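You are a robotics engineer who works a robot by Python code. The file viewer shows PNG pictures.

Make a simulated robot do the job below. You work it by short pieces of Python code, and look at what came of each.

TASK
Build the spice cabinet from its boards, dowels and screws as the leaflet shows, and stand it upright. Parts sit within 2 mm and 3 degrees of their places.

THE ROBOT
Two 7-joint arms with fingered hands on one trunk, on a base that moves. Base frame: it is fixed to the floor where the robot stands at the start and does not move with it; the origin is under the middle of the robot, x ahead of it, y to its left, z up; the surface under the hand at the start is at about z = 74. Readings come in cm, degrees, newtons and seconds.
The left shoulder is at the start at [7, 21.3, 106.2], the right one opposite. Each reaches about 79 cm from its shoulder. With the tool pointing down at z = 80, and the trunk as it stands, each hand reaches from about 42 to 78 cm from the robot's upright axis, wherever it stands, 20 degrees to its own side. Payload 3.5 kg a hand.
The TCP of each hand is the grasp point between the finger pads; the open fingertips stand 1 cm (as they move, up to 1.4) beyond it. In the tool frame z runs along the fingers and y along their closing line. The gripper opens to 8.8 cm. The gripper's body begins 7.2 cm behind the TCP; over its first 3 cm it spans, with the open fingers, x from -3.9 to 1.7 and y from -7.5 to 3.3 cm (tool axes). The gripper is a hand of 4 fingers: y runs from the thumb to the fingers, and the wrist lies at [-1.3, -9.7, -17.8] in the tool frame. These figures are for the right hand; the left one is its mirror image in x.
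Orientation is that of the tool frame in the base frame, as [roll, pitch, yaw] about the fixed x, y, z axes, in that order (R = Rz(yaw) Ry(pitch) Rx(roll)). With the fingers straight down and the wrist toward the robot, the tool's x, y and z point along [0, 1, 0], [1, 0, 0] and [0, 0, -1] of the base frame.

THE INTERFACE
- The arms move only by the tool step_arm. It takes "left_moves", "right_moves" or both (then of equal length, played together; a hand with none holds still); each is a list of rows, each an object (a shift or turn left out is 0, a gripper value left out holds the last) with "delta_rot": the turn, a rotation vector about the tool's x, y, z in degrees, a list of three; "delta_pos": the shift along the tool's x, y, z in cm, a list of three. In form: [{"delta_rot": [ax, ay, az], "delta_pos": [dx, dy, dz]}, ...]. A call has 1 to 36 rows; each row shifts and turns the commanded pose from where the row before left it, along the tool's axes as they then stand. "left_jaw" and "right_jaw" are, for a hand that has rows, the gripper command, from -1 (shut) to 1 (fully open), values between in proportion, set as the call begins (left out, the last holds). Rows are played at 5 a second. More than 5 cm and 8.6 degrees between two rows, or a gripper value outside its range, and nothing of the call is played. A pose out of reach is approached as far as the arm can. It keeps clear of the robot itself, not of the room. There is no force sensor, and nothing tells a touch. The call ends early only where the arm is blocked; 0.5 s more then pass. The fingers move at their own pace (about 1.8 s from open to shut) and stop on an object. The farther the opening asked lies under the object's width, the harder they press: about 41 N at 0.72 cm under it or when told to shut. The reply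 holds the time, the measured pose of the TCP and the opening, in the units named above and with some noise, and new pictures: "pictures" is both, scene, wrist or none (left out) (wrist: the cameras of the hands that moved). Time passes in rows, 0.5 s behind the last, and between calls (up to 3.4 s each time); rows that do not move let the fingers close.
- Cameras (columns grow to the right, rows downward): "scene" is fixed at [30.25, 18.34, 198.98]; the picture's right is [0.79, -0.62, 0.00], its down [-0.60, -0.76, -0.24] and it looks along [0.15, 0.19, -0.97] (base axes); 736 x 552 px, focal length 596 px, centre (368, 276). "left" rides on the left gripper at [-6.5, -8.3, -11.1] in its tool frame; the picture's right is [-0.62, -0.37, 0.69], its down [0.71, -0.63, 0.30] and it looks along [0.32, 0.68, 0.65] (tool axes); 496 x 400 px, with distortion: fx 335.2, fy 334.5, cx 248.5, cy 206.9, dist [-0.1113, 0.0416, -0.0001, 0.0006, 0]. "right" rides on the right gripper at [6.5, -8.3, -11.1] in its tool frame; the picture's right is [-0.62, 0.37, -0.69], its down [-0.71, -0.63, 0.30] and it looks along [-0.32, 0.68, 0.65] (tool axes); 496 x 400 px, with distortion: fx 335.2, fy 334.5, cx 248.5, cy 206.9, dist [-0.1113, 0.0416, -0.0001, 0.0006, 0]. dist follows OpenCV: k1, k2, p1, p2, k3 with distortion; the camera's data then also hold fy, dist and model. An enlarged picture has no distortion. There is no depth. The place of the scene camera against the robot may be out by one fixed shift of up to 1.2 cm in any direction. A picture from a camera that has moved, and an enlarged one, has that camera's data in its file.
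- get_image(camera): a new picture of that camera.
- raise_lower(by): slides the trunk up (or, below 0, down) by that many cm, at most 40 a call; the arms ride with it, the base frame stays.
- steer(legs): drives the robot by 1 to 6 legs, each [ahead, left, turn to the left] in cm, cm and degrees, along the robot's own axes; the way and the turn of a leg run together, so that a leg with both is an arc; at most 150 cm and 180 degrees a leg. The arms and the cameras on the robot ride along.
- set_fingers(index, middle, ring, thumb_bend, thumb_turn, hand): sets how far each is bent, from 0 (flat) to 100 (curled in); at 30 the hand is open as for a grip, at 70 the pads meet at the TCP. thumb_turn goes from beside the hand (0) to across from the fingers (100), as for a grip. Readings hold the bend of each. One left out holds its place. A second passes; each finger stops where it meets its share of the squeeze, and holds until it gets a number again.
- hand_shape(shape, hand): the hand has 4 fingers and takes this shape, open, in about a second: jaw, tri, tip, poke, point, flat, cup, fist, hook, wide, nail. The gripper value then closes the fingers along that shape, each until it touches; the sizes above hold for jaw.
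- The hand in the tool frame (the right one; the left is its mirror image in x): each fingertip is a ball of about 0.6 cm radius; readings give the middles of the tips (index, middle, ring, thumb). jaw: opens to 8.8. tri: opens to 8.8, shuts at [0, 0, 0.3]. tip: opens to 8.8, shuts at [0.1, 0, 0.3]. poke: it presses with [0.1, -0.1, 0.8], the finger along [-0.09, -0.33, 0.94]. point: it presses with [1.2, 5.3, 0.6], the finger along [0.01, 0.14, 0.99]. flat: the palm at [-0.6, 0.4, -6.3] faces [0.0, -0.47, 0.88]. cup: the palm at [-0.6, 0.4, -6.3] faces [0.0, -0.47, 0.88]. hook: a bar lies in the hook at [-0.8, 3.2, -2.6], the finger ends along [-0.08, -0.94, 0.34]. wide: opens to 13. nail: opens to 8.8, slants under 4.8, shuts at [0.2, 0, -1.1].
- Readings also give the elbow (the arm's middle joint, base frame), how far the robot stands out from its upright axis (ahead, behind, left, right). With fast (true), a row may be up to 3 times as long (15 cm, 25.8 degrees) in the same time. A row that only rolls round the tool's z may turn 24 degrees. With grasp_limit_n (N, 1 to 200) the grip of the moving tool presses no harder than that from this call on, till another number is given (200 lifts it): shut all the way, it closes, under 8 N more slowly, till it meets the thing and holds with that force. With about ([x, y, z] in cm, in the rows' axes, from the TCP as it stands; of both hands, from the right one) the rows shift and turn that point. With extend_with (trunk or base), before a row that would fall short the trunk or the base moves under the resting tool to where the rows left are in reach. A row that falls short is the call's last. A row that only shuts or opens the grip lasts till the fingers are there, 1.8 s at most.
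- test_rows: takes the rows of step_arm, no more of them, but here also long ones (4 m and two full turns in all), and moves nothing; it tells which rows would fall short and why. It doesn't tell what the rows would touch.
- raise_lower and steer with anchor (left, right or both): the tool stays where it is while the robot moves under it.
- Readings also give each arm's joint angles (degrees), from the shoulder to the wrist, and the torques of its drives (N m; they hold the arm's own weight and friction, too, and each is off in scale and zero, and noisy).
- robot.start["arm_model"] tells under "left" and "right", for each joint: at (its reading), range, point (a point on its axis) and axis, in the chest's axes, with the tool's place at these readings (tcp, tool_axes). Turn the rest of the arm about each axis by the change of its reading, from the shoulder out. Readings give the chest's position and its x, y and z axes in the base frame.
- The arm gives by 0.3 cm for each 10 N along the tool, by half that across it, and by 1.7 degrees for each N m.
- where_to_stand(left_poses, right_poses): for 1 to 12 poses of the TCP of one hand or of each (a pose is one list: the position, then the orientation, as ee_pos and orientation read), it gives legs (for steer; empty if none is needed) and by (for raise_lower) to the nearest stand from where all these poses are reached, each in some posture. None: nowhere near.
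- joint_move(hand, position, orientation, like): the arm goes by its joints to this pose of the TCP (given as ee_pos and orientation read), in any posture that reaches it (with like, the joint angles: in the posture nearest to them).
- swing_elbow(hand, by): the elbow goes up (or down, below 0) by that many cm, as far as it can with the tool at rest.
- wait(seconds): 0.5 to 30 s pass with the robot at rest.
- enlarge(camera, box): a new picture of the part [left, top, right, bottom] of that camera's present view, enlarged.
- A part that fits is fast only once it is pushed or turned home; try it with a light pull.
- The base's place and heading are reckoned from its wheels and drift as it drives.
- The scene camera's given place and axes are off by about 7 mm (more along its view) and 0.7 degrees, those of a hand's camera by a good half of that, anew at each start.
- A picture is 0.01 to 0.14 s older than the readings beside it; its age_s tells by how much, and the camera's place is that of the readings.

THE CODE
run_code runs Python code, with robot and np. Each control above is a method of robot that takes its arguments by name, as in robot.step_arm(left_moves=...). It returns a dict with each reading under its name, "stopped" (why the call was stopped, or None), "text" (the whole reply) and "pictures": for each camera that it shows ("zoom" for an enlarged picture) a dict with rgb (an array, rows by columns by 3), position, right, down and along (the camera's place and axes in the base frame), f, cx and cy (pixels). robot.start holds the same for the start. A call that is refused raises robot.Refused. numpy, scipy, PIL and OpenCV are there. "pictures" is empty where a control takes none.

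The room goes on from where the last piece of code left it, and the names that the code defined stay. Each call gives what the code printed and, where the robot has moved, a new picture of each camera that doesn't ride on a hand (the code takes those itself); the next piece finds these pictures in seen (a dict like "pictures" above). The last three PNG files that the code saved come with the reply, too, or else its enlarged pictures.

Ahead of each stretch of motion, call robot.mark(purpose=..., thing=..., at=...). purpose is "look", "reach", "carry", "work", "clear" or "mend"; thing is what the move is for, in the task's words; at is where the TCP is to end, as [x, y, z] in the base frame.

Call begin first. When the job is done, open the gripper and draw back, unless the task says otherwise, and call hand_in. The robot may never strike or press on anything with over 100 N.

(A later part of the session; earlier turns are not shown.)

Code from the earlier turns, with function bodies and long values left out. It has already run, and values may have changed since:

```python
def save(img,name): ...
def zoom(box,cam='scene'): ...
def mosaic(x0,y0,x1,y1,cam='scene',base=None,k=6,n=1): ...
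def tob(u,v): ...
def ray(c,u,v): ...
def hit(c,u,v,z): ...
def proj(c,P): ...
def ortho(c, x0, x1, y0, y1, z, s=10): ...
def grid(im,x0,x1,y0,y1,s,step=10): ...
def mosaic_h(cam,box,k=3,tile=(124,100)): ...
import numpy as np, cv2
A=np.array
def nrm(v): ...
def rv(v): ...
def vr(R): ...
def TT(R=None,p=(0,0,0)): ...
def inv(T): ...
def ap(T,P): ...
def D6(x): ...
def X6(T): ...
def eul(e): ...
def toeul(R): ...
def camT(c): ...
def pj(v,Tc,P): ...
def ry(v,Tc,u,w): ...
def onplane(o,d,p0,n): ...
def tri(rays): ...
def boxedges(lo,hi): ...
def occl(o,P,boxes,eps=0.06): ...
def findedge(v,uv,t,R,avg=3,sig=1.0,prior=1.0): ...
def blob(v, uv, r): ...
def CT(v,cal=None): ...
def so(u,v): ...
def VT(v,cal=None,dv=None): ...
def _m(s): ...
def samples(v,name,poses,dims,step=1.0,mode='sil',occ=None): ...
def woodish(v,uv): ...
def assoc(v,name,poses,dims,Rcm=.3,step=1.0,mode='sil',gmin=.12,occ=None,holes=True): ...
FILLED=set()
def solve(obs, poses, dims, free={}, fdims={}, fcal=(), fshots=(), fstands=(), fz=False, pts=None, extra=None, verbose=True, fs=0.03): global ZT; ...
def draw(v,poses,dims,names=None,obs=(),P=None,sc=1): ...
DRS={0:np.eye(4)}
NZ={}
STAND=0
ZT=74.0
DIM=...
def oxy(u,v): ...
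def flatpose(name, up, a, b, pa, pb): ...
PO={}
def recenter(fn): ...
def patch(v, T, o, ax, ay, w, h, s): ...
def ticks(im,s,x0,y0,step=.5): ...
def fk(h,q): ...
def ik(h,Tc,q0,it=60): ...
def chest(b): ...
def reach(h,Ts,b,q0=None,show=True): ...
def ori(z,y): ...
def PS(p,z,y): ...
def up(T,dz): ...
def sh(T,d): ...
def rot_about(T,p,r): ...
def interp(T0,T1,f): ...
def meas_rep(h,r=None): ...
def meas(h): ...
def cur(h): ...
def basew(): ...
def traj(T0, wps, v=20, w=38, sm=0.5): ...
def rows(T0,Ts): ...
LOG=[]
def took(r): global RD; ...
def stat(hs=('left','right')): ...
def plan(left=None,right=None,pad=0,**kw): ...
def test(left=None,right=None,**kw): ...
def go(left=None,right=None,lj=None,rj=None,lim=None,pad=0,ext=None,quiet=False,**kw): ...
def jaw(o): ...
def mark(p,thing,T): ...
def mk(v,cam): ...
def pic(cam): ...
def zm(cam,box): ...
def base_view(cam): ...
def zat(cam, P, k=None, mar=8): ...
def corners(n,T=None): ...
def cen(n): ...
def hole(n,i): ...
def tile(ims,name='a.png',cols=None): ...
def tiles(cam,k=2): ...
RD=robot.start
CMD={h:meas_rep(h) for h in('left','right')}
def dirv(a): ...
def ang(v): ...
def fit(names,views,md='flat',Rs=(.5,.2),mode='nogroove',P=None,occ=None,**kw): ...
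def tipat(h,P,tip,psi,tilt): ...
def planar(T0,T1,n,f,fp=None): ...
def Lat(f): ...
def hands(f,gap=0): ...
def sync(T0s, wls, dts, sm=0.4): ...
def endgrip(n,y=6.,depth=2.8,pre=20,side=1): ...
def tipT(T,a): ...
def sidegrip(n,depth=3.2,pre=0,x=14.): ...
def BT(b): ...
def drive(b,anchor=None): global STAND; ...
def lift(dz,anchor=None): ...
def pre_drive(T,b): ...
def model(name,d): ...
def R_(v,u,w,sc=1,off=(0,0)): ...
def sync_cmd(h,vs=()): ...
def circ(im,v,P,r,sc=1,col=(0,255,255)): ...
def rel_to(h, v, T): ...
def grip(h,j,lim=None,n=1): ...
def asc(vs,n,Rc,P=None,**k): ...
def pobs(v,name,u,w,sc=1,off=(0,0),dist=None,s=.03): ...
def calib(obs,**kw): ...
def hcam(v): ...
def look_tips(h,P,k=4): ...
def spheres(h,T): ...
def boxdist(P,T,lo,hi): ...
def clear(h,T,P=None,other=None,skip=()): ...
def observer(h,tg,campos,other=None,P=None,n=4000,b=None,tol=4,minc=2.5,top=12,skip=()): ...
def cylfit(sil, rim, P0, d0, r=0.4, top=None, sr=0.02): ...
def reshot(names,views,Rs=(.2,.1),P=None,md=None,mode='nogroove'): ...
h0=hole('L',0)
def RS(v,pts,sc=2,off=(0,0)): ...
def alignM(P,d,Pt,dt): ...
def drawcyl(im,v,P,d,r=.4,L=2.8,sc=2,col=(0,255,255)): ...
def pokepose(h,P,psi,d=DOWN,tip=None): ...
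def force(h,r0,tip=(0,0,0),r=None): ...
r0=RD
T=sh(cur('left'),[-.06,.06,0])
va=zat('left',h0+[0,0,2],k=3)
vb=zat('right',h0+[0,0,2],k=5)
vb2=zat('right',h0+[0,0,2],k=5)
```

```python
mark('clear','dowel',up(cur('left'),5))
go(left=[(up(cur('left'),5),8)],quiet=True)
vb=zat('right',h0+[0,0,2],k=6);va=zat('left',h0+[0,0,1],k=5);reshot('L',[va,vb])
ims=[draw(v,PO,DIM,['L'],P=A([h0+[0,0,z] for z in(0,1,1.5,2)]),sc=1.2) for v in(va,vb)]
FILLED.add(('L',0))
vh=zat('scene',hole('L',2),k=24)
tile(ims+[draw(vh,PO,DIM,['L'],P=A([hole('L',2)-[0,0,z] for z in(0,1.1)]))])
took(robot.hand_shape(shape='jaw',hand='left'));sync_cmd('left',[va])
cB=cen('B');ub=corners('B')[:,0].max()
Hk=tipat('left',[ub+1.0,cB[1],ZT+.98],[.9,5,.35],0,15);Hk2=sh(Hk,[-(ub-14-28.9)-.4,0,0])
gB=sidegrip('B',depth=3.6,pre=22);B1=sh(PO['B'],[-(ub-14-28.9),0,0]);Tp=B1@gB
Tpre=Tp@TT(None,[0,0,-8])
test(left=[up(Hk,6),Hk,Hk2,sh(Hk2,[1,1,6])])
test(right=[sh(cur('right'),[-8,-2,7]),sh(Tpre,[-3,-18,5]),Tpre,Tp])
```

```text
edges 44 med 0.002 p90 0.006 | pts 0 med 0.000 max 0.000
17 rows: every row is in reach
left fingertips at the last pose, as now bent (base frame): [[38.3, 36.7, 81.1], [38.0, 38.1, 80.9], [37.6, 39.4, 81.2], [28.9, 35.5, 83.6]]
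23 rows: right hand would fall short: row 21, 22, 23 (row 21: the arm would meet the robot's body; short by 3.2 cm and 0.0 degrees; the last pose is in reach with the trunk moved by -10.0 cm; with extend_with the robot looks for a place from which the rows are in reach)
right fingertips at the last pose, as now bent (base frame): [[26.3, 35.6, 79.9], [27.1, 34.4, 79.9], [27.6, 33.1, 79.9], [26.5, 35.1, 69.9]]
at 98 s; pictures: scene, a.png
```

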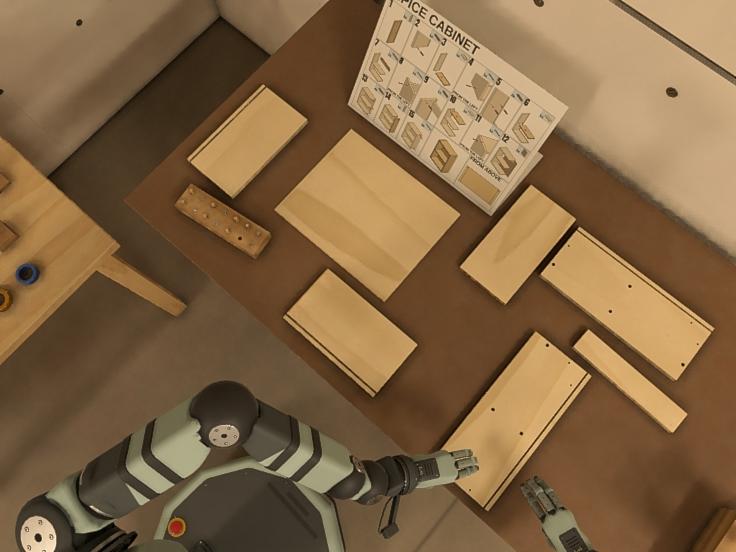

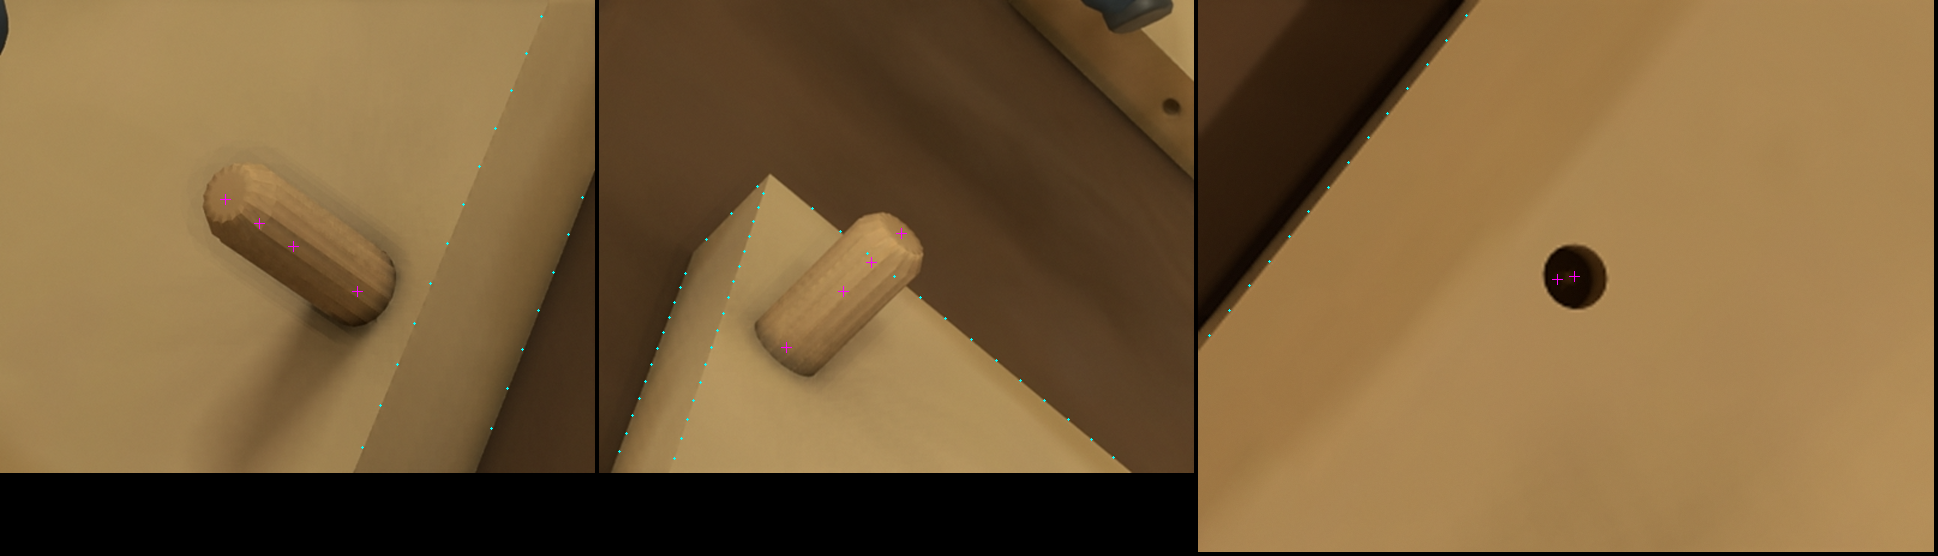

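```python
mark('reach','bottom board',Hk)
go(left=[up(Hk,7),(up(Hk,2.2),10)],pad=1)
v1=pic('left');o=reshot('B',[v1,zat('left',corners('B'))],Rs=(.4,.15))
mark('carry','bottom board',Hk2)
Hk_,Hk2_=rel_to('left',v1,Hk),rel_to('left',v1,Hk2)
go(left=[(Hk_,5),(Hk2_,7)],sm=.3)
PO['B']=B1.copy()
v=zat('scene',corners('B'));fit('B',[v,pic('left')],Rs=(1.,.5,.2));print(X6(PO['B']@inv(B1)).round(2),corners('B').min(0),corners('B').max(0))
tile([draw(v,PO,DIM,['B']),draw(pic('left'),PO,DIM,['B'])])
```

```text
left t 102 p [48.66 28.25 78.91] dp [ 0.09 -0.14  0.  ] dr [-0.1   0.2  -0.32] open 8.6 q [111, 12, 38, 68, 41, -15, -22] elb [ 22.  40. 114.]
edges 129 med 0.002 p90 0.006 | pts 0 med 0.000 max 0.000
left t 104 p [38.85 28.58 76.64] dp [ 0.12  0.12 -0.09] dr [-0.37 -0.12  0.02] open 8.71 q [116, 22, 41, 99, 44, 4, -11] elb [ 21.  45. 117.]
edges 132 med 0.010 p90 0.081 | pts 0 med 0.000 max 0.000
[-2.53  3.89  0.    0.    0.   -5.2 ] [27.77292354 16.73560138 74.09316618] [43.94254953 42.88248281 75.59316618]
at 104 s; pictures: scene, a.png
```

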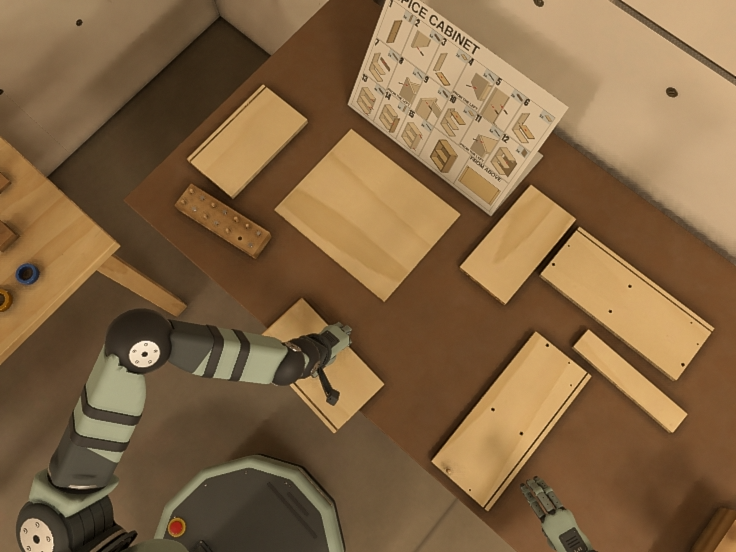

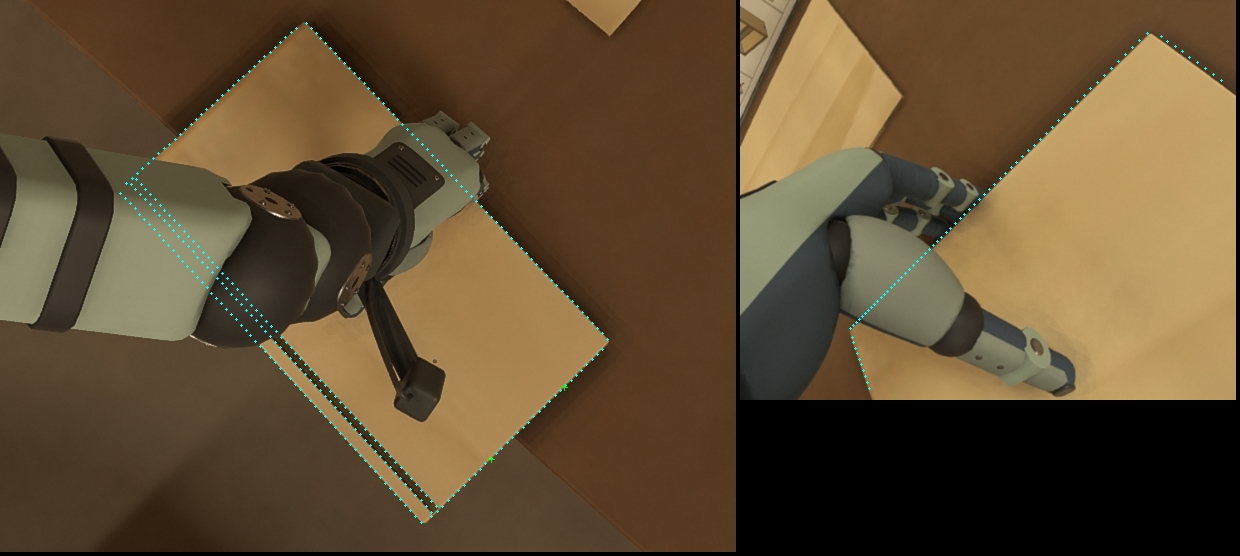

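```python
gB=sidegrip('B',depth=3.6,pre=25);Tp=PO['B']@gB;Tpre=Tp@TT(None,[0,0,-7.5]);print(Tp[:3,3],Tp[:3,2])
l0=cur('left');LW=PS([48,42,104],nrm([.1,-.2,-1]),dirv(-15))
mark('clear','bottom board',up(LW,-12))
R1=up(sh(interp(cur('right'),Tpre,.45),[-9,-7,0]),0);R1[2,3]=99
go(left=[sh(l0,[.8,0,.5]),sh(l0,[1.5,1,6]),LW],right=[sh(cur('right'),[-3,-1,7]),R1])
mark('reach','bottom board',Tp)
lift(-13);stat()
r=test(right=[Tpre,Tp,up(Tp,5)])
```

```text
[32.47123135 30.11166833 74.84316618] [0.94032688 0.34027248 0.        ]
left t 108 p [ 48.04  42.06 104.08] dp [0.04 0.06 0.08] dr [-0.12 -0.05  0.09] open 8.63 q [145, 47, 39, 85, 38, -21, -49] elb [ 10.  57. 122.]
right t 108 p [25.78 -5.01 98.98] dp [ 0.    0.13 -0.02] dr [0.04 0.13 0.  ] open 8.76 q [149, 108, 32, 136, 12, -14, -108] elb [-14. -33.  98.]
chest z 93.09
left t 110 p [48.   42.16 91.09] dp [-0.    0.16  0.09] dr [-0.14 -0.14 -0.09] open 8.63 q [144, 47, 40, 84, 38, -22, -50] elb [ 10.  57. 109.]
right t 110 p [25.8  -5.01 86.06] dp [0.02 0.14 0.06] dr [0.12 0.06 0.12] open 8.76 q [148, 108, 33, 136, 12, -14, -107] elb [-14. -33.  86.]
15 rows: every row is in reach
right fingertips at the last pose, as now bent (base frame): [[26.2, 36.4, 84.9], [27.0, 35.3, 84.9], [27.4, 33.9, 84.9], [26.4, 36.0, 74.9]]
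at 110 s; pictures: scene
```

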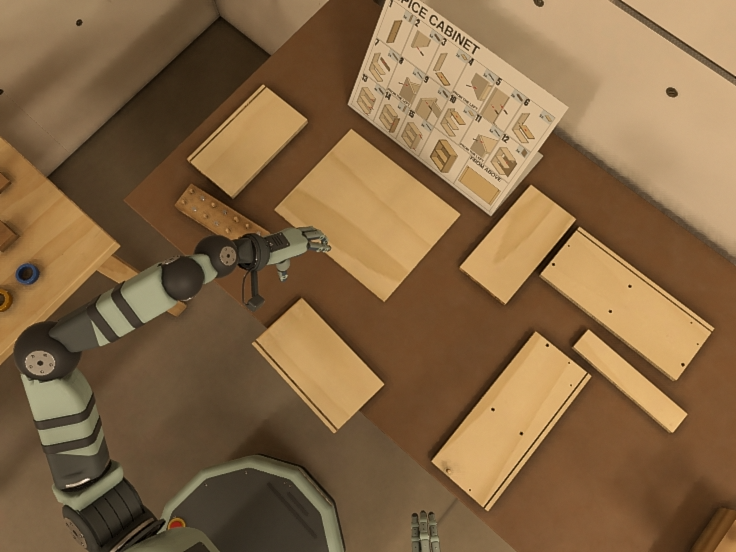

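```python
go(right=[sh(interp(cur('right'),Tpre,.65),[-3,0,-1]),Tpre],rj=jaw(5.5),pad=1)
vr1=pic('right');vl1=pic('left');vs=zat('scene',corners('B'))
fit('B',[vs],Rs=(.3,.15));o=reshot('B',[vr1,vl1,zat('right',corners('B'))],Rs=(.4,.15),mode='all');print({v['shot']:NZ[v['shot']].round(2) for v in(vr1,vl1)})
edge=A([[34.4,y,ZT] for y in range(10,50,2)])
tile([draw(vr1,PO,DIM,['B'],P=edge,sc=2),draw(vs,PO,DIM,['B'],P=edge)])
```

```text
right t 111 p [25.11  1.08 83.67] dp [ -0.31 -26.48   8.83] dr [-20.97  21.52  19.17] open 5.48 q [164, 111, -1, 144, -3, 2, -124] elb [-12. -32.  82.]
edges 128 med 0.005 p90 0.018 | pts 0 med 0.000 max 0.000
edges 249 med 0.011 p90 0.039 | pts 4 med 0.022 max 0.042
{'R46': array([-0.08, -0.06, -0.03,  0.07, -0.03,  0.15]), 'L46': array([ 0.01, -0.01, -0.  ,  0.01,  0.01,  0.01])}
at 111 s; pictures: scene, a.png
```

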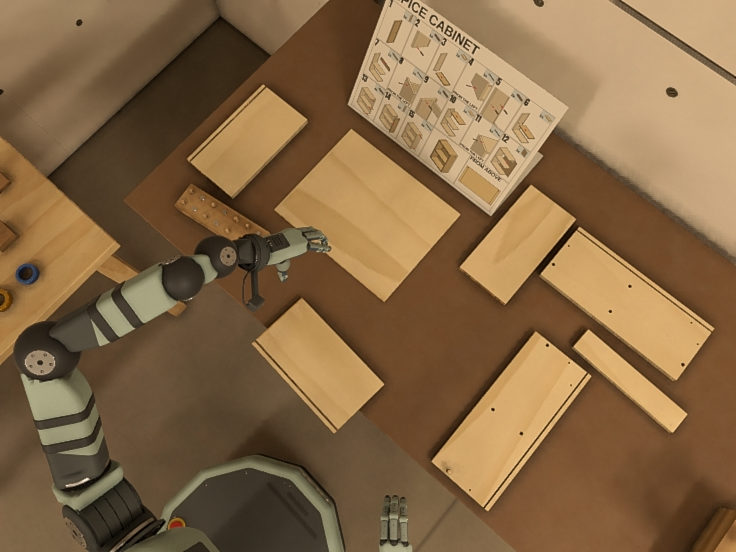

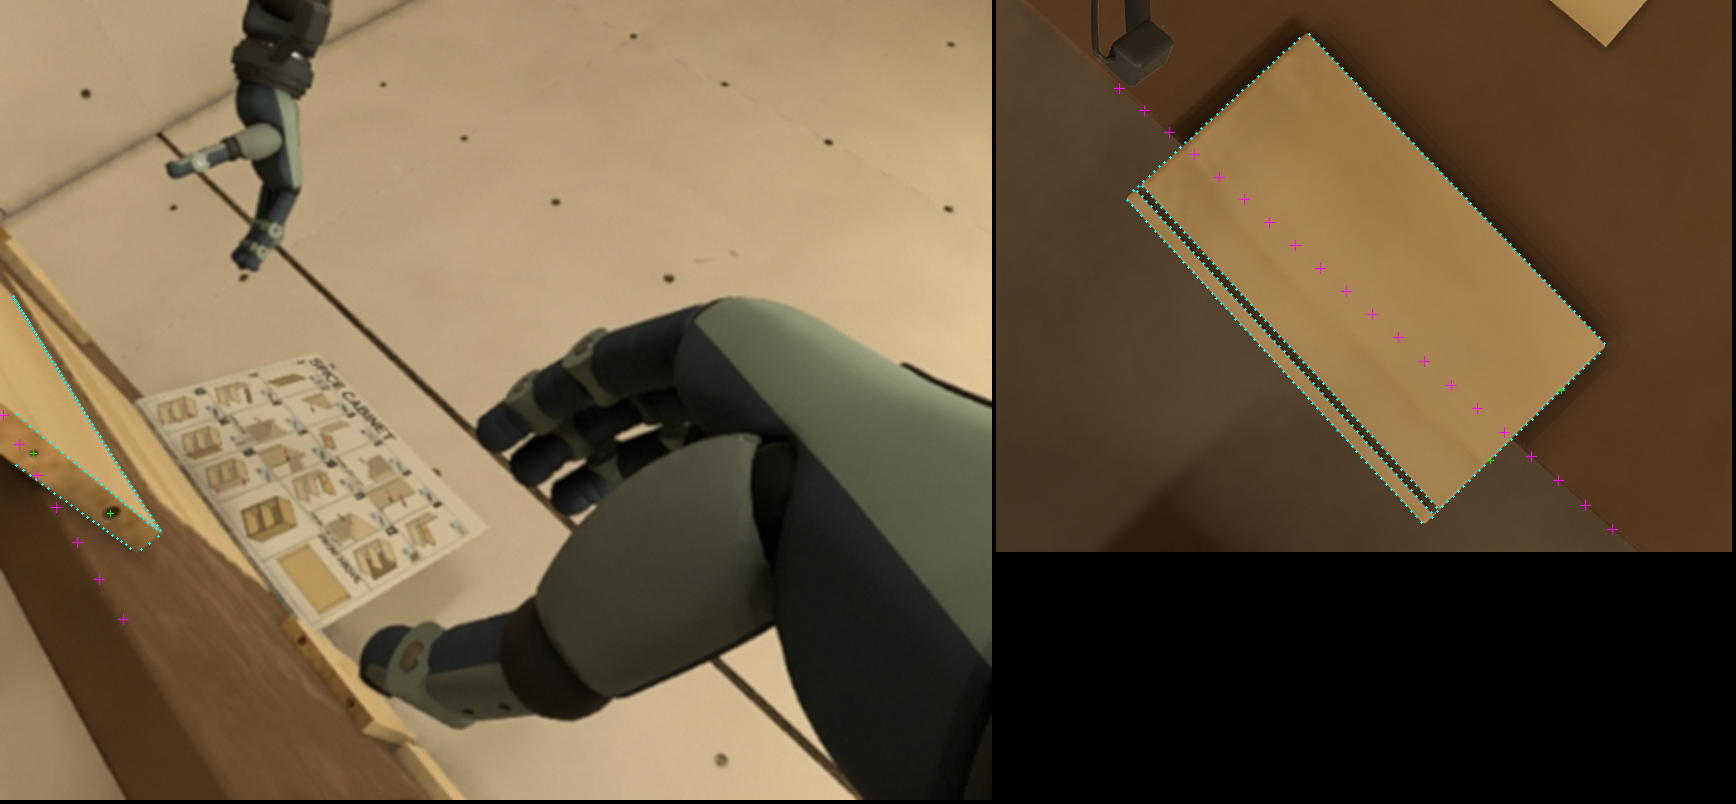

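```python
print(LOG[-1]['text'][:300]);print(LOG[-1]['text'][-500:])
def go(left=None,right=None,lj=None,rj=None,lim=None,pad=0,ext=None,quiet=False,check=True,**kw):
    P=plan(left,right,pad,**kw);n=len(list(P.values())[0]);k=int(np.ceil(n/36));m=int(np.ceil(n/k))
    if check and not ext:
        ii=list(range(n-1,-1,-k))[::-1];r=robot.test_rows(**{h+'_moves':rows(cur(h),[x[i] for i in ii]) for h,x in P.items()})
        if 'every row is in reach' not in r['text']: raise RuntimeError('%d rows: '%n+r['text'][:500])
    for s in range(0,n,m):
        a={h+'_moves':rows(cur(h),x[s:s+m]) for h,x in P.items()}
        if s==0:
            if lj is not None: a['left_jaw']=lj
            if rj is not None: a['right_jaw']=rj
            if lim is not None: a['grasp_limit_n']=lim
        if ext: a['extend_with']=ext
        r=took(robot.step_arm(**a))
        for h,x in P.items(): CMD[h]=inv(DRS[STAND])@x[s:s+m][-1]
        bad=any(np.linalg.norm(meas(h)[:3,3]-cur(h)[:3,3])>3 for h in P)
        if r.get('stopped') or bad or 'short' in r['text'] or not r['text'].startswith('time_s'):
            print(r['text'][:350],'...',r['text'][-300:]);stat(list(P))
            if r.get('stopped') or bad or 'short' in r['text']:
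                for h in P: CMD[h]=meas_rep(h)
                raise RuntimeError('stopped')
    if not quiet: stat(list(P))
    return r
sync_cmd('right',[vr1])
gB=sidegrip('B',depth=3.6,pre=25);Tp=PO['B']@gB;Tpre=Tp@TT(None,[0,0,-7])
mid=interp(cur('right'),Tpre,.5);mid[:3,3]=[26.3,12,79.5]
test(right=[mid,Tpre,Tp])
```

```text
time_s: 111.1
left_ee_pos: [39.24, 50.47, 90.94]
left_orientation: [171.7, 9.6, 85.7]
left_opening: 8.63
left_shape: jaw
left_bend: [30.0, 30.0, 30.0, 29.0, 97.0]
left_fingertips: [[-0.49, 5.06, 0.22], [0.97, 4.91, 0.25], [2.3, 5.07, 0.01], [-0.04, -4.99, 0.09]]
left_joint angles: [144.5, 47.0, 39.7
 0.11]
right_elbow: [-5.84, -33.44, 81.87]
right hand out of reach, approached as far as the arm can: row 4 (row 4: joint 4 at its end (1 is at the shoulder); short by 3.7 cm and 4.0 degrees)
right joints allow a turn about the tool's z of: [0.0, -20.0]
trunk travel left (down, up): [-49.3, 34.7]
robot x, y, heading: [-17.83, 14.04, 6.0]
stands out: [66.8, 26.5, 49.1, 56.4]
chest position: [-17.54, 14.21, 93.09]
chest axes: [[0.9946, 0.104, -0.0022], [-0.104, 0.9946, 0.0], [0.0022, 0.0002, 1.0]]
12 rows: right hand would fall short: row 4, 5, 6, 7, 8, 9, 10, 11, 12 (row 4: joint 1, 2 at its end (1 is at the shoulder); short by 1.4 cm and 2.0 degrees; another posture of the arm reaches the last pose; with extend_with the robot looks for a place from which the rows are in reach)
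right fingertips at the last pose, as now bent (base frame): [[26.1, 36.2, 78.2], [26.8, 35.0, 78.2], [27.3, 33.6, 78.3], [26.4, 35.7, 71.6]]
at 111 s; pictures: scene
```

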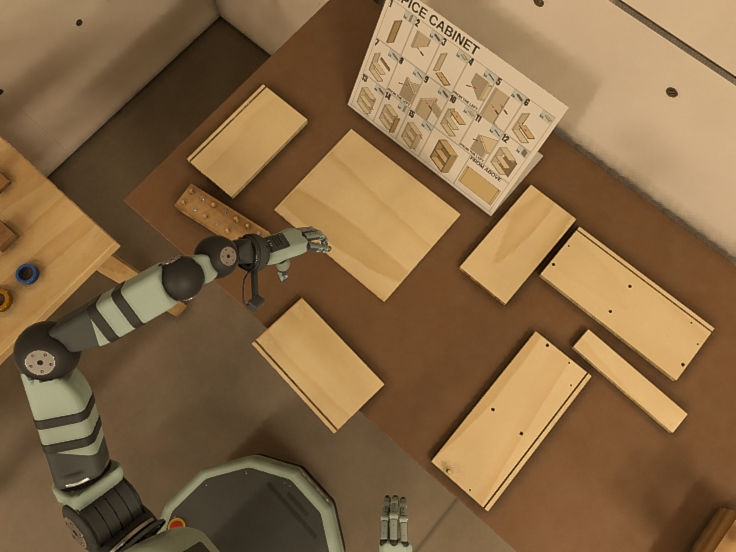

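```python
b=basew();reach('right',[Tpre,Tp],b);reach('right',[cur('right'),mid,Tpre,Tp],b,RD['right_joint angles'])
c0=cur('right')
for name,fr,p in(('a',.2,[30,12,84]),('b',.5,[31,12,82]),('c',.8,[28,8,78]),('d',.3,[26,20,84]),('e',.9,[28,5,76])):
    m=interp(c0,Tpre,fr);m[:3,3]=p;P=plan(right=[m,Tpre,Tp]);r=robot.test_rows(right_moves=rows(c0,P['right']));print(name,r['text'][:200].split('\n')[0])
```

```text
q [  24.    1.   84.   91.  -76.  -15. -170.] err 0.0 mar 2 elb [ 3. -4. 66.] wr [10. 20. 65.]
 q [  30.   -6.   89.   74.  -73.  -12. -159.] err 0.0 mar 11 elb [ 5.  0. 68.] wr [16. 23. 65.]
 q [ 164.  110.   -3.  142.   -5.    1. -125.] err 1.8 mar 2 elb [-12. -32.  82.] wr [ 11. -14.  84.]
 q [ 168.  145.  -37.  136.  -13.    1. -170.] err 5.4 mar 2 elb [-14. -20.  68.] wr [ 8. -1. 73.]
 q [ 168.  145.  -74.  114.  -45.  -21. -170.] err 24.7 mar 2 elb [-15. -19.  68.] wr [-3.  4. 59.]
 q [ 168.  145.  -68.  111.  -40.  -16. -170.] err 31.7 mar 2 elb [-15. -19.  68.] wr [-0.  3. 58.]
a right hand would fall short: row 2, 3, 4, 5, 6, 7, 11, 12 (row 2: joint 1, 4 at its end (1 is at the shoulder); short by 2.0 cm and 1.0 degrees; another posture of the arm reaches the last pose; with 
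b right hand would fall short: row 2, 3, 4, 8, 9, 10, 11, 12 (row 2: joint 1, 4 at its end (1 is at the shoulder); short by 1.6 cm and 2.0 degrees; another posture of the arm reaches the last pose; with
c right hand would fall short: row 5, 6, 7, 8, 9, 10, 11, 12, 13, 14 (row 5: joint 1, 2 at its end (1 is at the shoulder); short by 0.6 cm and 1.0 degrees; another posture of the arm reaches the last po
d right hand would fall short: row 2, 3, 4, 5, 6, 10, 11, 12, 13 (row 2: joint 1, 4 at its end (1 is at the shoulder); short by 2.2 cm and 1.0 degrees; another posture of the arm reaches the last pose; 
e right hand would fall short: row 6, 7, 8, 9, 10, 11, 12, 13, 14, 15 (row 6: joint 1, 2 at its end (1 is at the shoulder); short by 0.8 cm and 1.0 degrees; another posture of the arm reaches the last p
at 111 s; pictures: scene
```

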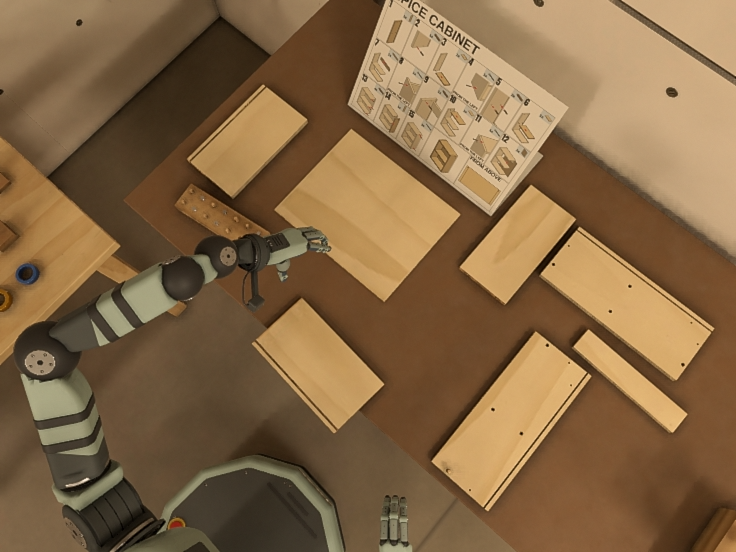

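```python
Tq=PO['L']@gB
chain=[Tpre,Tp,up(Tp,6),sh(interp(up(Tp,6),up(Tq,4),.33),[0,0,5]),sh(interp(up(Tp,6),up(Tq,4),.66),[0,0,3]),up(Tq,4),Tq,tipT(Tq,-45),tipT(Tq,-90)]
for b in(basew(),basew()+[-7,3,0,0]):
  for q0 in([24,1,84,91,-76,-15,-170],[100,0,-20,100,0,105,0],[60,10,60,90,-60,60,-100],[80,20,40,100,20,90,-60]):
    print(b.round(0),q0);reach('right',chain[:7:1],b,q0)
```

```text
[-15.  17.  -5.  93.] [24, 1, 84, 91, -76, -15, -170]
 q [  24.    1.   84.   91.  -76.  -15. -170.] err 0.0 mar 2 elb [ 3. -4. 66.] wr [10. 20. 65.]
 q [  30.   -6.   89.   74.  -73.  -12. -159.] err 0.0 mar 11 elb [ 5.  0. 68.] wr [16. 23. 65.]
 q [  38.   -4.   85.   87.  -75.   -1. -166.] err 0.0 mar 6 elb [ 9. -1. 70.] wr [16. 23. 71.]
 q [  51.   30.   95.  125.  -58.   24. -122.] err 0.0 mar 19 elb [ 11. -19.  77.] wr [18.  6. 82.]
 q [ 78.  64.  77. 121. -40.   7. -40.] err 0.0 mar 23 elb [  4. -31.  89.] wr [ 22. -11.  85.]
 q [ 80.  69.  75.  93. -44. -32.  22.] err 0.0 mar 40 elb [  1. -32.  90.] wr [ 28. -26.  83.]
 q [ 72.  66.  77.  89. -48. -34.  21.] err 0.0 mar 36 elb [  2. -32.  88.] wr [ 28. -26.  79.]
[-15.  17.  -5.  93.] [100, 0, -20, 100, 0, 105, 0]
 q [ 89. -21.  34. 103.  23. 113. -13.] err 13.5 mar 2 elb [18.  5. 90.] wr [11. 17. 65.]
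 q [ 89. -21.  35.  86.  32. 113.  -3.] err 9.8 mar 2 elb [18.  5. 90.] wr [19. 19. 65.]
 q [101. -21.  42.  96.  29. 113.  -9.] err 6.0 mar 2 elb [18.  5. 96.] wr [18. 21. 72.]
 q [130.  -8.  32. 126.  34. 110.  51.] err 0.0 mar 5 elb [ 15.  -1. 110.] wr [18.  6. 82.]
 q [128. -21. -13. 122.  39. 113. 139.] err 4.7 mar 2 elb [ 15.   3. 108.] wr [ 22. -11.  84.]
 q [ 89. -20. -77.  96. -17. 113. 170.] err 11.6 mar 2 elb [20.  0. 92.] wr [ 27. -27.  83.]
 q [ 88. -17. -68.  94.  -9. 113. 170.] err 11.5 mar 2 elb [20. -1. 91.] wr [ 27. -27.  79.]
[-15.  17.  -5.  93.] [60, 10, 60, 90, -60, 60, -100]
 q [  24.    1.   84.   91.  -76.  -15. -170.] err 0.0 mar 2 elb [ 3. -4. 66.] wr [10. 20. 65.]
 q [  30.   -6.   89.   74.  -73.  -12. -159.] err 0.0 mar 11 elb [ 5.  0. 68.] wr [16. 23. 65.]
 q [  38.   -4.   85.   87.  -75.   -1. -166.] err 0.0 mar 6 elb [ 9. -1. 70.] wr [16. 23. 71.]
 q [  51.   30.   95.  125.  -58.   24. -122.] err 0.0 mar 19 elb [ 11. -19.  77.] wr [18.  6. 82.]
 q [ 78.  64.  77. 121. -40.   7. -40.] err 0.0 mar 23 elb [  4. -31.  89.] wr [ 22. -11.  85.]
 q [ 80.  69.  75.  93. -44. -32.  22.] err 0.0 mar 40 elb [  1. -32.  90.] wr [ 28. -26.  83.]
 q [ 72.  66.  77.  89. -48. -34.  21.] err 0.0 mar 36 elb [  2. -32.  88.] wr [ 28. -26.  79.]
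[-15.  17.  -5.  93.] [80, 20, 40, 100, 20, 90, -60]
 q [ 89. -21.  34. 103.  23. 113. -13.] err 13.5 mar 2 elb [18.  5. 90.] wr [11. 17. 65.]
 q [ 89. -21.  35.  86.  32. 113.  -3.] err 9.8 mar 2 elb [18.  5. 90.] wr [19. 19. 65.]
 q [101. -21.  42.  96.  29. 113.  -9.] err 6.0 mar 2 elb [18.  5. 96.] wr [18. 21. 72.]
 q [130.  -8.  32. 126.  34. 110.  51.] err 0.0 mar 5 elb [ 15.  -1. 110.] wr [18.  6. 82.]
 q [128. -21. -13. 122.  39. 113. 139.] err 4.7 mar 2 elb [ 15.   3. 108.] wr [ 22. -11.  84.]
 q [ 89. -20. -77.  96. -17. 113. 170.] err 11.6 mar 2 elb [20.  0. 92.] wr [ 27. -27.  83.]
 q [ 88. -17. -68.  94.  -9. 113. 170.] err 11.5 mar 2 elb [20. -1. 91.] wr [ 27. -27.  79.]
[-22.  20.  -5.  93.] [24, 1, 84, 91, -76, -15, -170]
 q [  30.    4.   90.   85.  -72.  -12. -159.] err 0.0 mar 12 elb [-1. -2. 68.] wr [10. 20. 65.]
 q [  36.   -5.   94.   64.  -69.  -12. -147.] err 0.0 mar 15 elb [ 1.  2. 70.] wr [16. 23. 65.]
 q [  44.   -1.   89.   77.  -71.    1. -152.] err 0.0 mar 13 elb [ 4.  0. 72.] wr [16. 23. 71.]
 q [  64.   35.   88.  111.  -54.   23. -100.] err 0.0 mar 30 elb [  6. -18.  82.] wr [18.  6. 82.]
 q [ 82.  57.  77. 102. -38.  -1. -29.] err 0.0 mar 42 elb [ -0. -27.  90.] wr [ 22. -11.  85.]
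 q [ 75.  55.  83.  65. -47. -41.  34.] err 0.0 mar 37 elb [  0. -26.  88.] wr [ 28. -26.  83.]
 q [ 68.  52.  88.  60. -50. -45.  33.] err 0.0 mar 34 elb [  1. -25.  85.] wr [ 28. -26.  79.]
[-22.  20.  -5.  93.] [100, 0, -20, 100, 0, 105, 0]
 q [ 94. -21.  28.  95.  21. 113.  -5.] err 8.3 mar 2 elb [12.  8. 92.] wr [11. 18. 65.]
 q [ 87. -21.  32.  73.  48. 113.  17.] err 6.5 mar 2 elb [11.  8. 89.] wr [18. 19. 65.]
 q [ 98. -21.  39.  84.  46. 113.  12.] err 2.3 mar 2 elb [11.  8. 95.] wr [17. 22. 71.]
 q [125. -11.  24. 110.  55. 104.  81.] err 0.0 mar 11 elb [  9.   3. 108.] wr [18.  6. 82.]
 q [117. -21. -23. 101.  47. 113. 156.] err 0.4 mar 2 elb [ 10.   6. 104.] wr [ 22. -11.  85.]
 q [ 88.  -9. -79.  70. -25. 113. 164.] err 3.9 mar 2 elb [13. -2. 92.] wr [ 28. -26.  83.]
 q [ 84.  -7. -77.  66. -25. 113. 160.] err 3.8 mar 2 elb [13. -3. 90.] wr [ 28. -26.  79.]
[-22.  20.  -5.  93.] [60, 10, 60, 90, -60, 60, -100]
 q [  30.    4.   90.   85.  -72.  -12. -159.] err 0.0 mar 12 elb [-1. -2. 68.] wr [10. 20. 65.]
 q [  36.   -5.   94.   64.  -69.  -12. -147.] err 0.0 mar 15 elb [ 1.  2. 70.] wr [16. 23. 65.]
 q [  44.   -1.   89.   77.  -71.    1. -152.] err 0.0 mar 13 elb [ 4.  0. 72.] wr [16. 23. 71.]
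 q [  64.   35.   88.  111.  -54.   23. -100.] err 0.0 mar 30 elb [  6. -18.  82.] wr [18.  6. 82.]
 q [ 82.  57.  77. 102. -38.  -1. -29.] err 0.0 mar 42 elb [ -0. -27.  90.] wr [ 22. -11.  85.]
 q [ 75.  55.  83.  65. -47. -41.  34.] err 0.0 mar 37 elb [  0. -26.  88.] wr [ 28. -26.  83.]
 q [ 68.  52.  88.  60. -50. -45.  33.] err 0.0 mar 34 elb [  1. -25.  85.] wr [ 28. -26.  79.]
[-22.  20.  -5.  93.] [80, 20, 40, 100, 20, 90, -60]
 q [ 94. -21.  28.  95.  21. 113.  -5.] err 8.3 mar 2 elb [12.  8. 92.] wr [11. 18. 65.]
 q [ 87. -21.  32.  73.  48. 113.  17.] err 6.5 mar 2 elb [11.  8. 89.] wr [18. 19. 65.]
 q [ 98. -21.  39.  84.  46. 113.  12.] err 2.3 mar 2 elb [11.  8. 95.] wr [17. 22. 71.]
 q [125. -11.  24. 110.  55. 104.  81.] err 0.0 mar 11 elb [  9.   3. 108.] wr [18.  6. 82.]
 q [117. -21. -23. 101.  47. 113. 156.] err 0.4 mar 2 elb [ 10.   6. 104.] wr [ 22. -11.  85.]
 q [ 88.  -9. -79.  70. -25. 113. 164.] err 3.9 mar 2 elb [13. -2. 92.] wr [ 28. -26.  83.]
 q [ 84.  -7. -77.  66. -25. 113. 160.] err 3.8 mar 2 elb [13. -3. 90.] wr [ 28. -26.  79.]
at 111 s; pictures: none, as the robot has not moved
```

```python
mark('mend','bottom board',Tpre)
r=took(robot.swing_elbow(hand='right',by=-16));print(r['text'][:120]);stat('right')
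c0=cur('right');m=interp(c0,Tpre,.5);m[:3,3]=[26.3,12,79.5]
r=test(right=[m,Tpre,Tp])
```

```text
time_s: 112.3
left_ee_pos: [39.25, 50.51, 90.92]
left_orientation: [171.7, 9.7, 85.8]
left_opening: 8.63
left_shape: jaw
right t 112 p [25.12  1.07 83.65] dp [-0.06  0.03 -0.04] dr [ 0.   -0.04 -0.13] open 5.5 q [169, 138, 14, 144, 30, 2, -124] elb [-13. -25.  71.]
12 rows: right hand would fall short: row 4, 5, 6, 7, 8, 9, 10, 11, 12 (row 4: joint 1, 2 at its end (1 is at the shoulder); short by 1.4 cm and 2.0 degrees; another posture of the arm reaches the last pose; with extend_with the robot looks for a place from which the rows are in reach)
right fingertips at the last pose, as now bent (base frame): [[26.1, 36.2, 78.2], [26.8, 35.0, 78.2], [27.3, 33.6, 78.3], [26.4, 35.7, 71.5]]
at 112 s; pictures: scene
```

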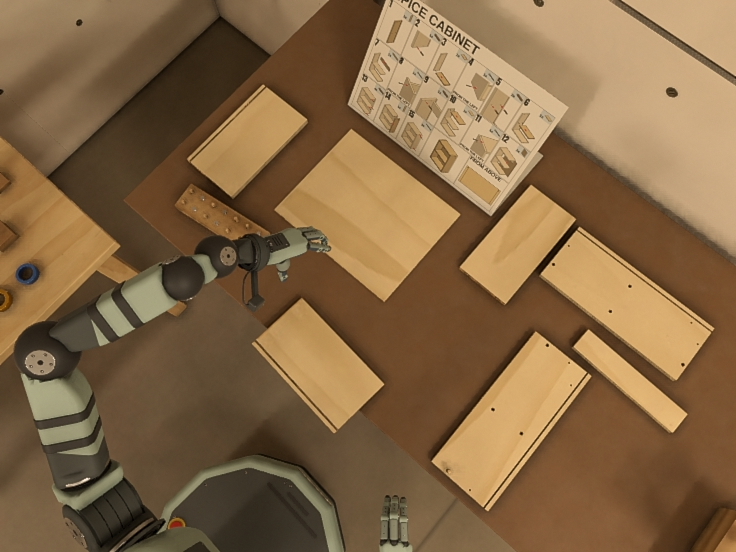

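```python
def jpath(h,T,like,n=11,b=None):
    C=chest(basew() if b is None else b);q1,e,m,_=ik(h,inv(C)@T,like,12);q0=A(RD[h+'_joint angles']);print('goal',q1.round(0),round(e,2))
    for f in np.linspace(0,1,n):
        Tq_,P,_=fk(h,q0+f*(q1-q0));Tw=C@Tq_;print(round(f,1),Tw[:3,3].round(0),'elb',ap(C,P[3]).round(0),'clear %.1f'%clear(h,Tw),'line %.0f'%np.linalg.norm(np.cross(Tw[:3,3]-cur(h)[:3,3],nrm(T[:3,3]-cur(h)[:3,3]))))
    return q1
Tj=sh(Tpre,[-1,-3,2])
q1=jpath('right',Tj,[24,1,84,91,-76,-15,-165])
```

```text
goal [  30.    7.   76.  102.  -82.  -10. -170.] 1.39
0.0 [25.  1. 84.] elb [-12. -25.  71.] clear 11.2 line 0
0.1 [27. -5. 80.] elb [-16. -29.  77.] clear 9.1 line 5
0.2 [ 28. -10.  78.] elb [-16. -32.  84.] clear 7.6 line 8
0.3 [ 30. -11.  78.] elb [-12. -34.  89.] clear 5.5 line 10
0.4 [32. -8. 77.] elb [ -7. -34.  93.] clear 2.8 line 11
0.5 [33. -2. 75.] elb [ -0. -33.  93.] clear 0.7 line 12
0.6 [33.  5. 74.] elb [  6. -30.  90.] clear 0.1 line 11
0.7 [31. 13. 73.] elb [ 10. -26.  85.] clear 1.1 line 9
0.8 [29. 20. 74.] elb [ 11. -20.  78.] clear 1.3 line 5
0.9 [26. 24. 76.] elb [  9. -14.  72.] clear 2.0 line 2
1.0 [25. 25. 77.] elb [ 5. -7. 67.] clear 3.5 line 0
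at 112 s; pictures: none, as the robot has not moved
```

```python
for d,f in(([-2,-6,8],.85),([-3,-4,6],.8)):
    Tj=interp(cur('right'),Tpre,f);Tj[:3,3]=Tpre[:3,3]+d;print(Tj[:3,3])
    q1=jpath('right',Tj,[40,15,90,110,-70,10,-150],n=7)
    reach('right',[Tj,Tpre,Tp],basew(),q1)
```

```text
[23.89050473 21.72187477 82.84316618]
goal [  41.   14.   72.  125.  -82.    2. -170.] 5.48
0.0 [25.  1. 84.] elb [-12. -25.  71.] clear 11.2 line 0
0.2 [27. -6. 81.] elb [-16. -31.  81.] clear 9.2 line 3
0.3 [28. -7. 80.] elb [-12. -34.  90.] clear 7.1 line 5
0.5 [30.  1. 79.] elb [ -2. -34.  93.] clear 4.7 line 6
0.7 [28. 11. 79.] elb [  7. -29.  89.] clear 5.2 line 5
0.8 [25. 20. 81.] elb [ 11. -21.  80.] clear 1.9 line 2
1.0 [23. 23. 83.] elb [  9. -11.  70.] clear 5.5 line 1
 q [  41.   14.   72.  125.  -82.    2. -170.] err 5.5 mar 2 elb [  9. -11.  70.] wr [ 8. 13. 74.]
 q [  25.    1.   83.   92.  -77.  -14. -170.] err 0.0 mar 2 elb [ 3. -4. 66.] wr [10. 20. 65.]
 q [  30.   -6.   89.   75.  -73.  -12. -159.] err 0.0 mar 11 elb [ 5.  0. 68.] wr [16. 23. 65.]
[22.89050473 23.72187477 80.84316618]
goal [  39.   11.   70.  121.  -82.    2. -170.] 5.47
0.0 [25.  1. 84.] elb [-12. -25.  71.] clear 11.2 line 0
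0.2 [27. -7. 80.] elb [-16. -31.  81.] clear 9.0 line 5
0.3 [29. -7. 79.] elb [-11. -34.  90.] clear 6.6 line 6
0.5 [30.  0. 78.] elb [ -2. -33.  93.] clear 4.0 line 8
0.7 [28. 12. 77.] elb [  8. -29.  89.] clear 4.7 line 7
0.8 [24. 21. 79.] elb [ 12. -20.  79.] clear 2.3 line 3
1.0 [22. 25. 81.] elb [ 8. -9. 69.] clear 6.3 line 1
 q [  39.   11.   70.  121.  -82.    2. -170.] err 5.5 mar 2 elb [ 8. -9. 69.] wr [ 7. 15. 73.]
 q [  25.    1.   83.   92.  -77.  -14. -170.] err 0.0 mar 2 elb [ 3. -4. 66.] wr [10. 20. 65.]
 q [  30.   -6.   89.   75.  -73.  -12. -159.] err 0.0 mar 11 elb [ 5.  0. 68.] wr [16. 23. 65.]
at 112 s; pictures: none, as the robot has not moved
```

```python
b2=A([-23,20,-5,basew()[3]]);Tj=sh(Tpre,[-1.5,-1,1])
C=chest(b2);q1,e,m,_=ik('right',inv(C)@Tj,[30,4,90,85,-72,-12,-159],30);q0=A(RD['right_joint angles']);print(q1.round(0),e,m)
for f in np.linspace(0,1,11):
    Tw=C@fk('right',q0+f*(q1-q0))[0];print(round(f,1),Tw[:3,3].round(0),'clear %.1f'%clear('right',Tw))
for b in(b2,[-12,14,-5,100],[-15,17,-5,100],[-18,14,-5,100]):
    print(b,reach('left',[pokepose('left',h0+[0,0,25],-45)],b,show=False),reach('right',[Tq,tipT(Tq,-45),tipT(Tq,-90)],b,[75,55,83,65,-47,-41,34],show=False))
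```

```text
[  32.    7.   89.   90.  -73.  -10. -161.] 5.910047257598413e-14 11.184552106094344
0.0 [17.  4. 84.] clear 18.8
0.1 [19. -4. 80.] clear 15.5
0.2 [21. -9. 79.] clear 12.9
0.3 [ 23. -11.  78.] clear 10.7
0.4 [26. -8. 78.] clear 8.5
0.5 [29. -3. 77.] clear 5.4
0.6 [30.  6. 76.] clear 3.5
0.7 [29. 14. 75.] clear 2.1
0.8 [28. 21. 75.] clear 1.1
0.9 [26. 25. 76.] clear 2.2
1.0 [24. 27. 76.] clear 4.3
[-23.    20.    -5.    92.94] 6.8995035970622665 34.02710036554997
[-12, 14, -5, 100] 35.37973171681185 25.587811867553295
[-15, 17, -5, 100] 28.52689585855446 32.07221704358836
[-18, 14, -5, 100] 32.669037018622426 33.603294063504265
at 112 s; pictures: none, as the robot has not moved
```

```python
mark('mend','bottom board',Tpre)
drive([-24,21,-5])
Tj=sh(Tpre,[-5,-2,1]);q1=jpath('right',Tj,[30,8,90,92,-73,-10,-162],n=11)
def jmove(h,T,like=None):
    Tr=inv(DRS[STAND])@T;kw=dict(like=[float(x) for x in like]) if like is not None else {}
    r=took(robot.joint_move(hand=h,position=[float(x) for x in Tr[:3,3]],orientation=[float(x) for x in toeul(Tr[:3,:3])],**kw));CMD[h]=Tr
    if not r['text'].startswith('time_s'): print(r['text'][:200])
    stat(h);return r
jmove('right',Tj,q1)
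r=test(right=[Tpre,Tp])
```

```text
base [-24.1  20.8  -5.   93. ]
goal [  29.   11.   88.   98.  -73.  -11. -165.] 0.0
0.0 [16.  5. 84.] elb [-22. -21.  72.] clear 19.1 line 0
0.1 [17. -2. 80.] elb [-25. -25.  77.] clear 16.8 line 6
0.2 [19. -7. 79.] elb [-25. -28.  84.] clear 14.5 line 10
0.3 [21. -8. 78.] elb [-22. -30.  89.] clear 12.5 line 12
0.4 [23. -6. 78.] elb [-17. -31.  92.] clear 10.4 line 13
0.5 [25. -1. 76.] elb [-11. -30.  93.] clear 8.7 line 13
0.6 [26.  7. 75.] elb [ -5. -27.  90.] clear 7.1 line 11
0.7 [25. 15. 75.] elb [ -1. -23.  85.] clear 3.1 line 8
0.8 [24. 21. 75.] elb [  1. -18.  78.] clear 3.5 line 4
0.9 [22. 25. 76.] elb [ -1. -12.  72.] clear 5.4 line 1
1.0 [21. 26. 76.] elb [-5. -5. 67.] clear 7.3 line 0
Traceback (most recent call last):
  File "code62", line 10, in <module>
    jmove('right',Tj,q1)
    ~~~~~^^^^^^^^^^^^^^^
  File "code62", line 7, in jmove
    r=took(robot.joint_move(hand=h,position=[float(x) for x in Tr[:3,3]],orientation=[float(x) for x in toeul(Tr[:3,:3])],**kw));CMD[h]=Tr
           ~~~~~~~~~~~~~~~~^^^^^^^^^^^^^^^^^^^^^^^^^^^^^^^^^^^^^^^^^^^^^^^^^^^^^^^^^^^^^^^^^^^^^^^^^^^^^^^^^^^^^^^^^^^^^^^^^^^^
Refused: it found no way there; nothing moved
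at 114 s; pictures: scene
```

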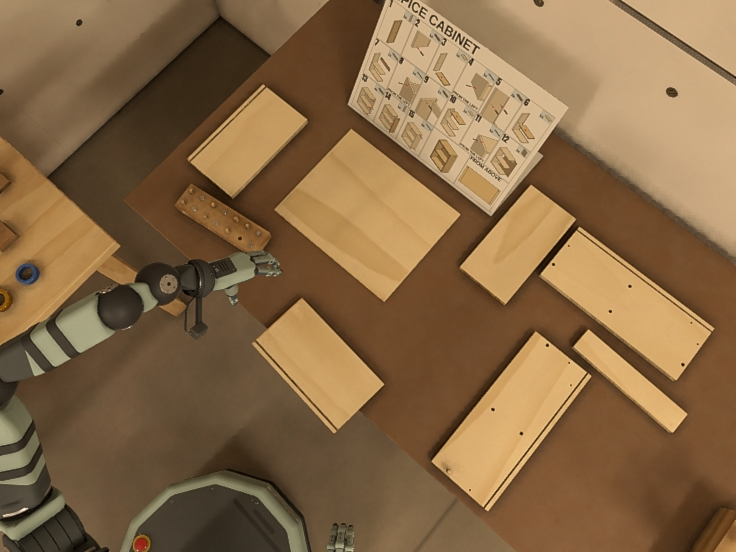

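```python
c0=cur('right');print(c0[:3,3])
for name,fr,p in(('direct',.5,None),('a',.2,[26,8,84]),('b',.5,[26,10,80]),('c',.8,[27,8,78]),('d',.0,[28,5,86]),('e',0,[30,10,88]),('f',-.4,[30,5,88])):
    m=interp(c0,Tpre,fr)
    if p: m[:3,3]=p
    P=plan(right=[m,Tpre,Tp]);r=robot.test_rows(right_moves=rows(c0,P['right']));print(name,r['text'][:330].split('\n')[0])
```

```text
[15.86026524  4.60409175 83.68554069]
direct right hand would fall short: row 2, 3, 4, 5, 6, 7, 8, 9, 10, 11 (row 2: joint 1, 4 at its end (1 is at the shoulder); short by 1.1 cm and 1.0 degrees; another posture of the arm reaches the last pose; with extend_with the robot looks for a place from which the rows are in reach)
a right hand would fall short: row 2, 3, 4, 5, 9, 10, 11, 12, 13 (row 2: joint 1, 4 at its end (1 is at the shoulder); short by 1.9 cm and 1.0 degrees; another posture of the arm reaches the last pose; with extend_with the robot looks for a place from which the rows are in reach)
b right hand would fall short: row 2, 3, 4, 5, 9, 10, 11, 12 (row 2: joint 1, 4 at its end (1 is at the shoulder); short by 1.7 cm and 3.0 degrees; another posture of the arm reaches the last pose; with extend_with the robot looks for a place from which the rows are in reach)
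c right hand would fall short: row 3, 4, 5, 6, 7, 8, 9, 10, 11, 12, 13 (row 3: joint 1 at its end (1 is at the shoulder); short by 3.1 cm and 7.0 degrees; another posture of the arm reaches the last pose; with extend_with the robot looks for a place from which the rows are in reach)
d right hand would fall short: row 2, 3, 4, 5, 6, 10, 11, 12, 13, 14 (row 2: joint 1, 4 at its end (1 is at the shoulder); short by 2.0 cm and 0.0 degrees; another posture of the arm reaches the last pose; with extend_with the robot looks for a place from which the rows are in reach)
e right hand would fall short: row 2, 3, 4, 5, 6, 10, 11, 12, 13, 14 (row 2: joint 1, 4 at its end (1 is at the shoulder); short by 2.2 cm and 0.0 degrees; another posture of the arm reaches the last pose; with extend_with the robot looks for a place from which the rows are in reach)
f right hand would fall short: row 2, 3, 4, 5, 6, 7, 10, 11, 12, 13, 14, 15 (row 2: joint 1, 4 at its end (1 is at the shoulder); short by 2.1 cm and 2.0 degrees; another posture of the arm reaches the last pose; with extend_with the robot looks for a place from which the rows are in reach)
at 114 s; pictures: scene
```

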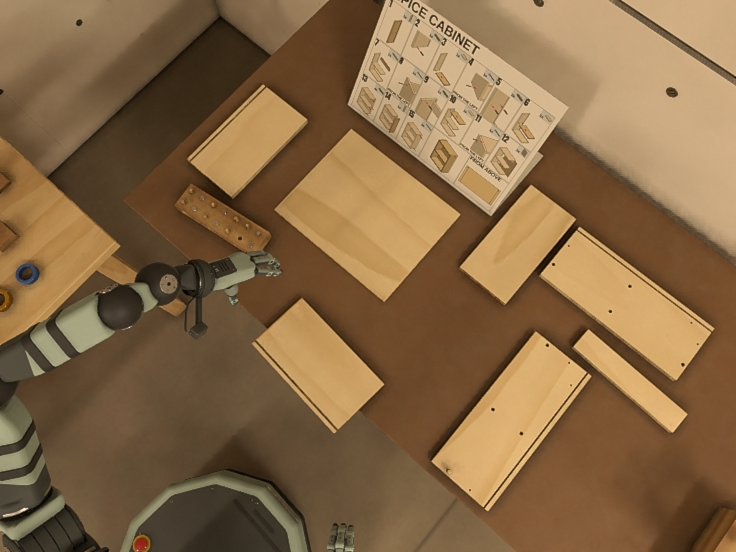

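```python
C=chest(basew());q0=A(RD['right_joint angles']);q1=ik('right',inv(C)@Tpre,[30,8,90,92,-73,-10,-162],30)[0];print(q1.round(0))
off=cur('right')@inv(C@fk('right',q0)[0])
qm=A([100,75,55,112,-25,-5,-125.])
def jp(qs,n=5): return [off@C@fk('right',a+f*(b-a))[0] for a,b in zip(qs[:-1],qs[1:]) for f in np.arange(1,n+1)/n]
for name,W_ in(('lin',jp([q0,q1],10)[:5]),('mid',jp([q0,qm]))):
    print(name,[w[:3,3].round(0).tolist() for w in W_])
    P=plan(right=W_+[Tpre,Tp],sm=.3);r=robot.test_rows(right_moves=rows(c0,P['right']));print(len(P['right']),r['text'][:330].split('\n')[0])
```

```text
[  32.    4.   91.   82.  -71.  -11. -155.]
lin [[18.0, -3.0, 80.0], [20.0, -9.0, 78.0], [23.0, -11.0, 78.0], [27.0, -9.0, 78.0], [30.0, -3.0, 77.0]]
20 every row is in reach
mid [[18.0, -4.0, 80.0], [20.0, -10.0, 79.0], [23.0, -13.0, 80.0], [27.0, -11.0, 81.0], [30.0, -6.0, 81.0]]
20 every row is in reach
at 114 s; pictures: scene
```

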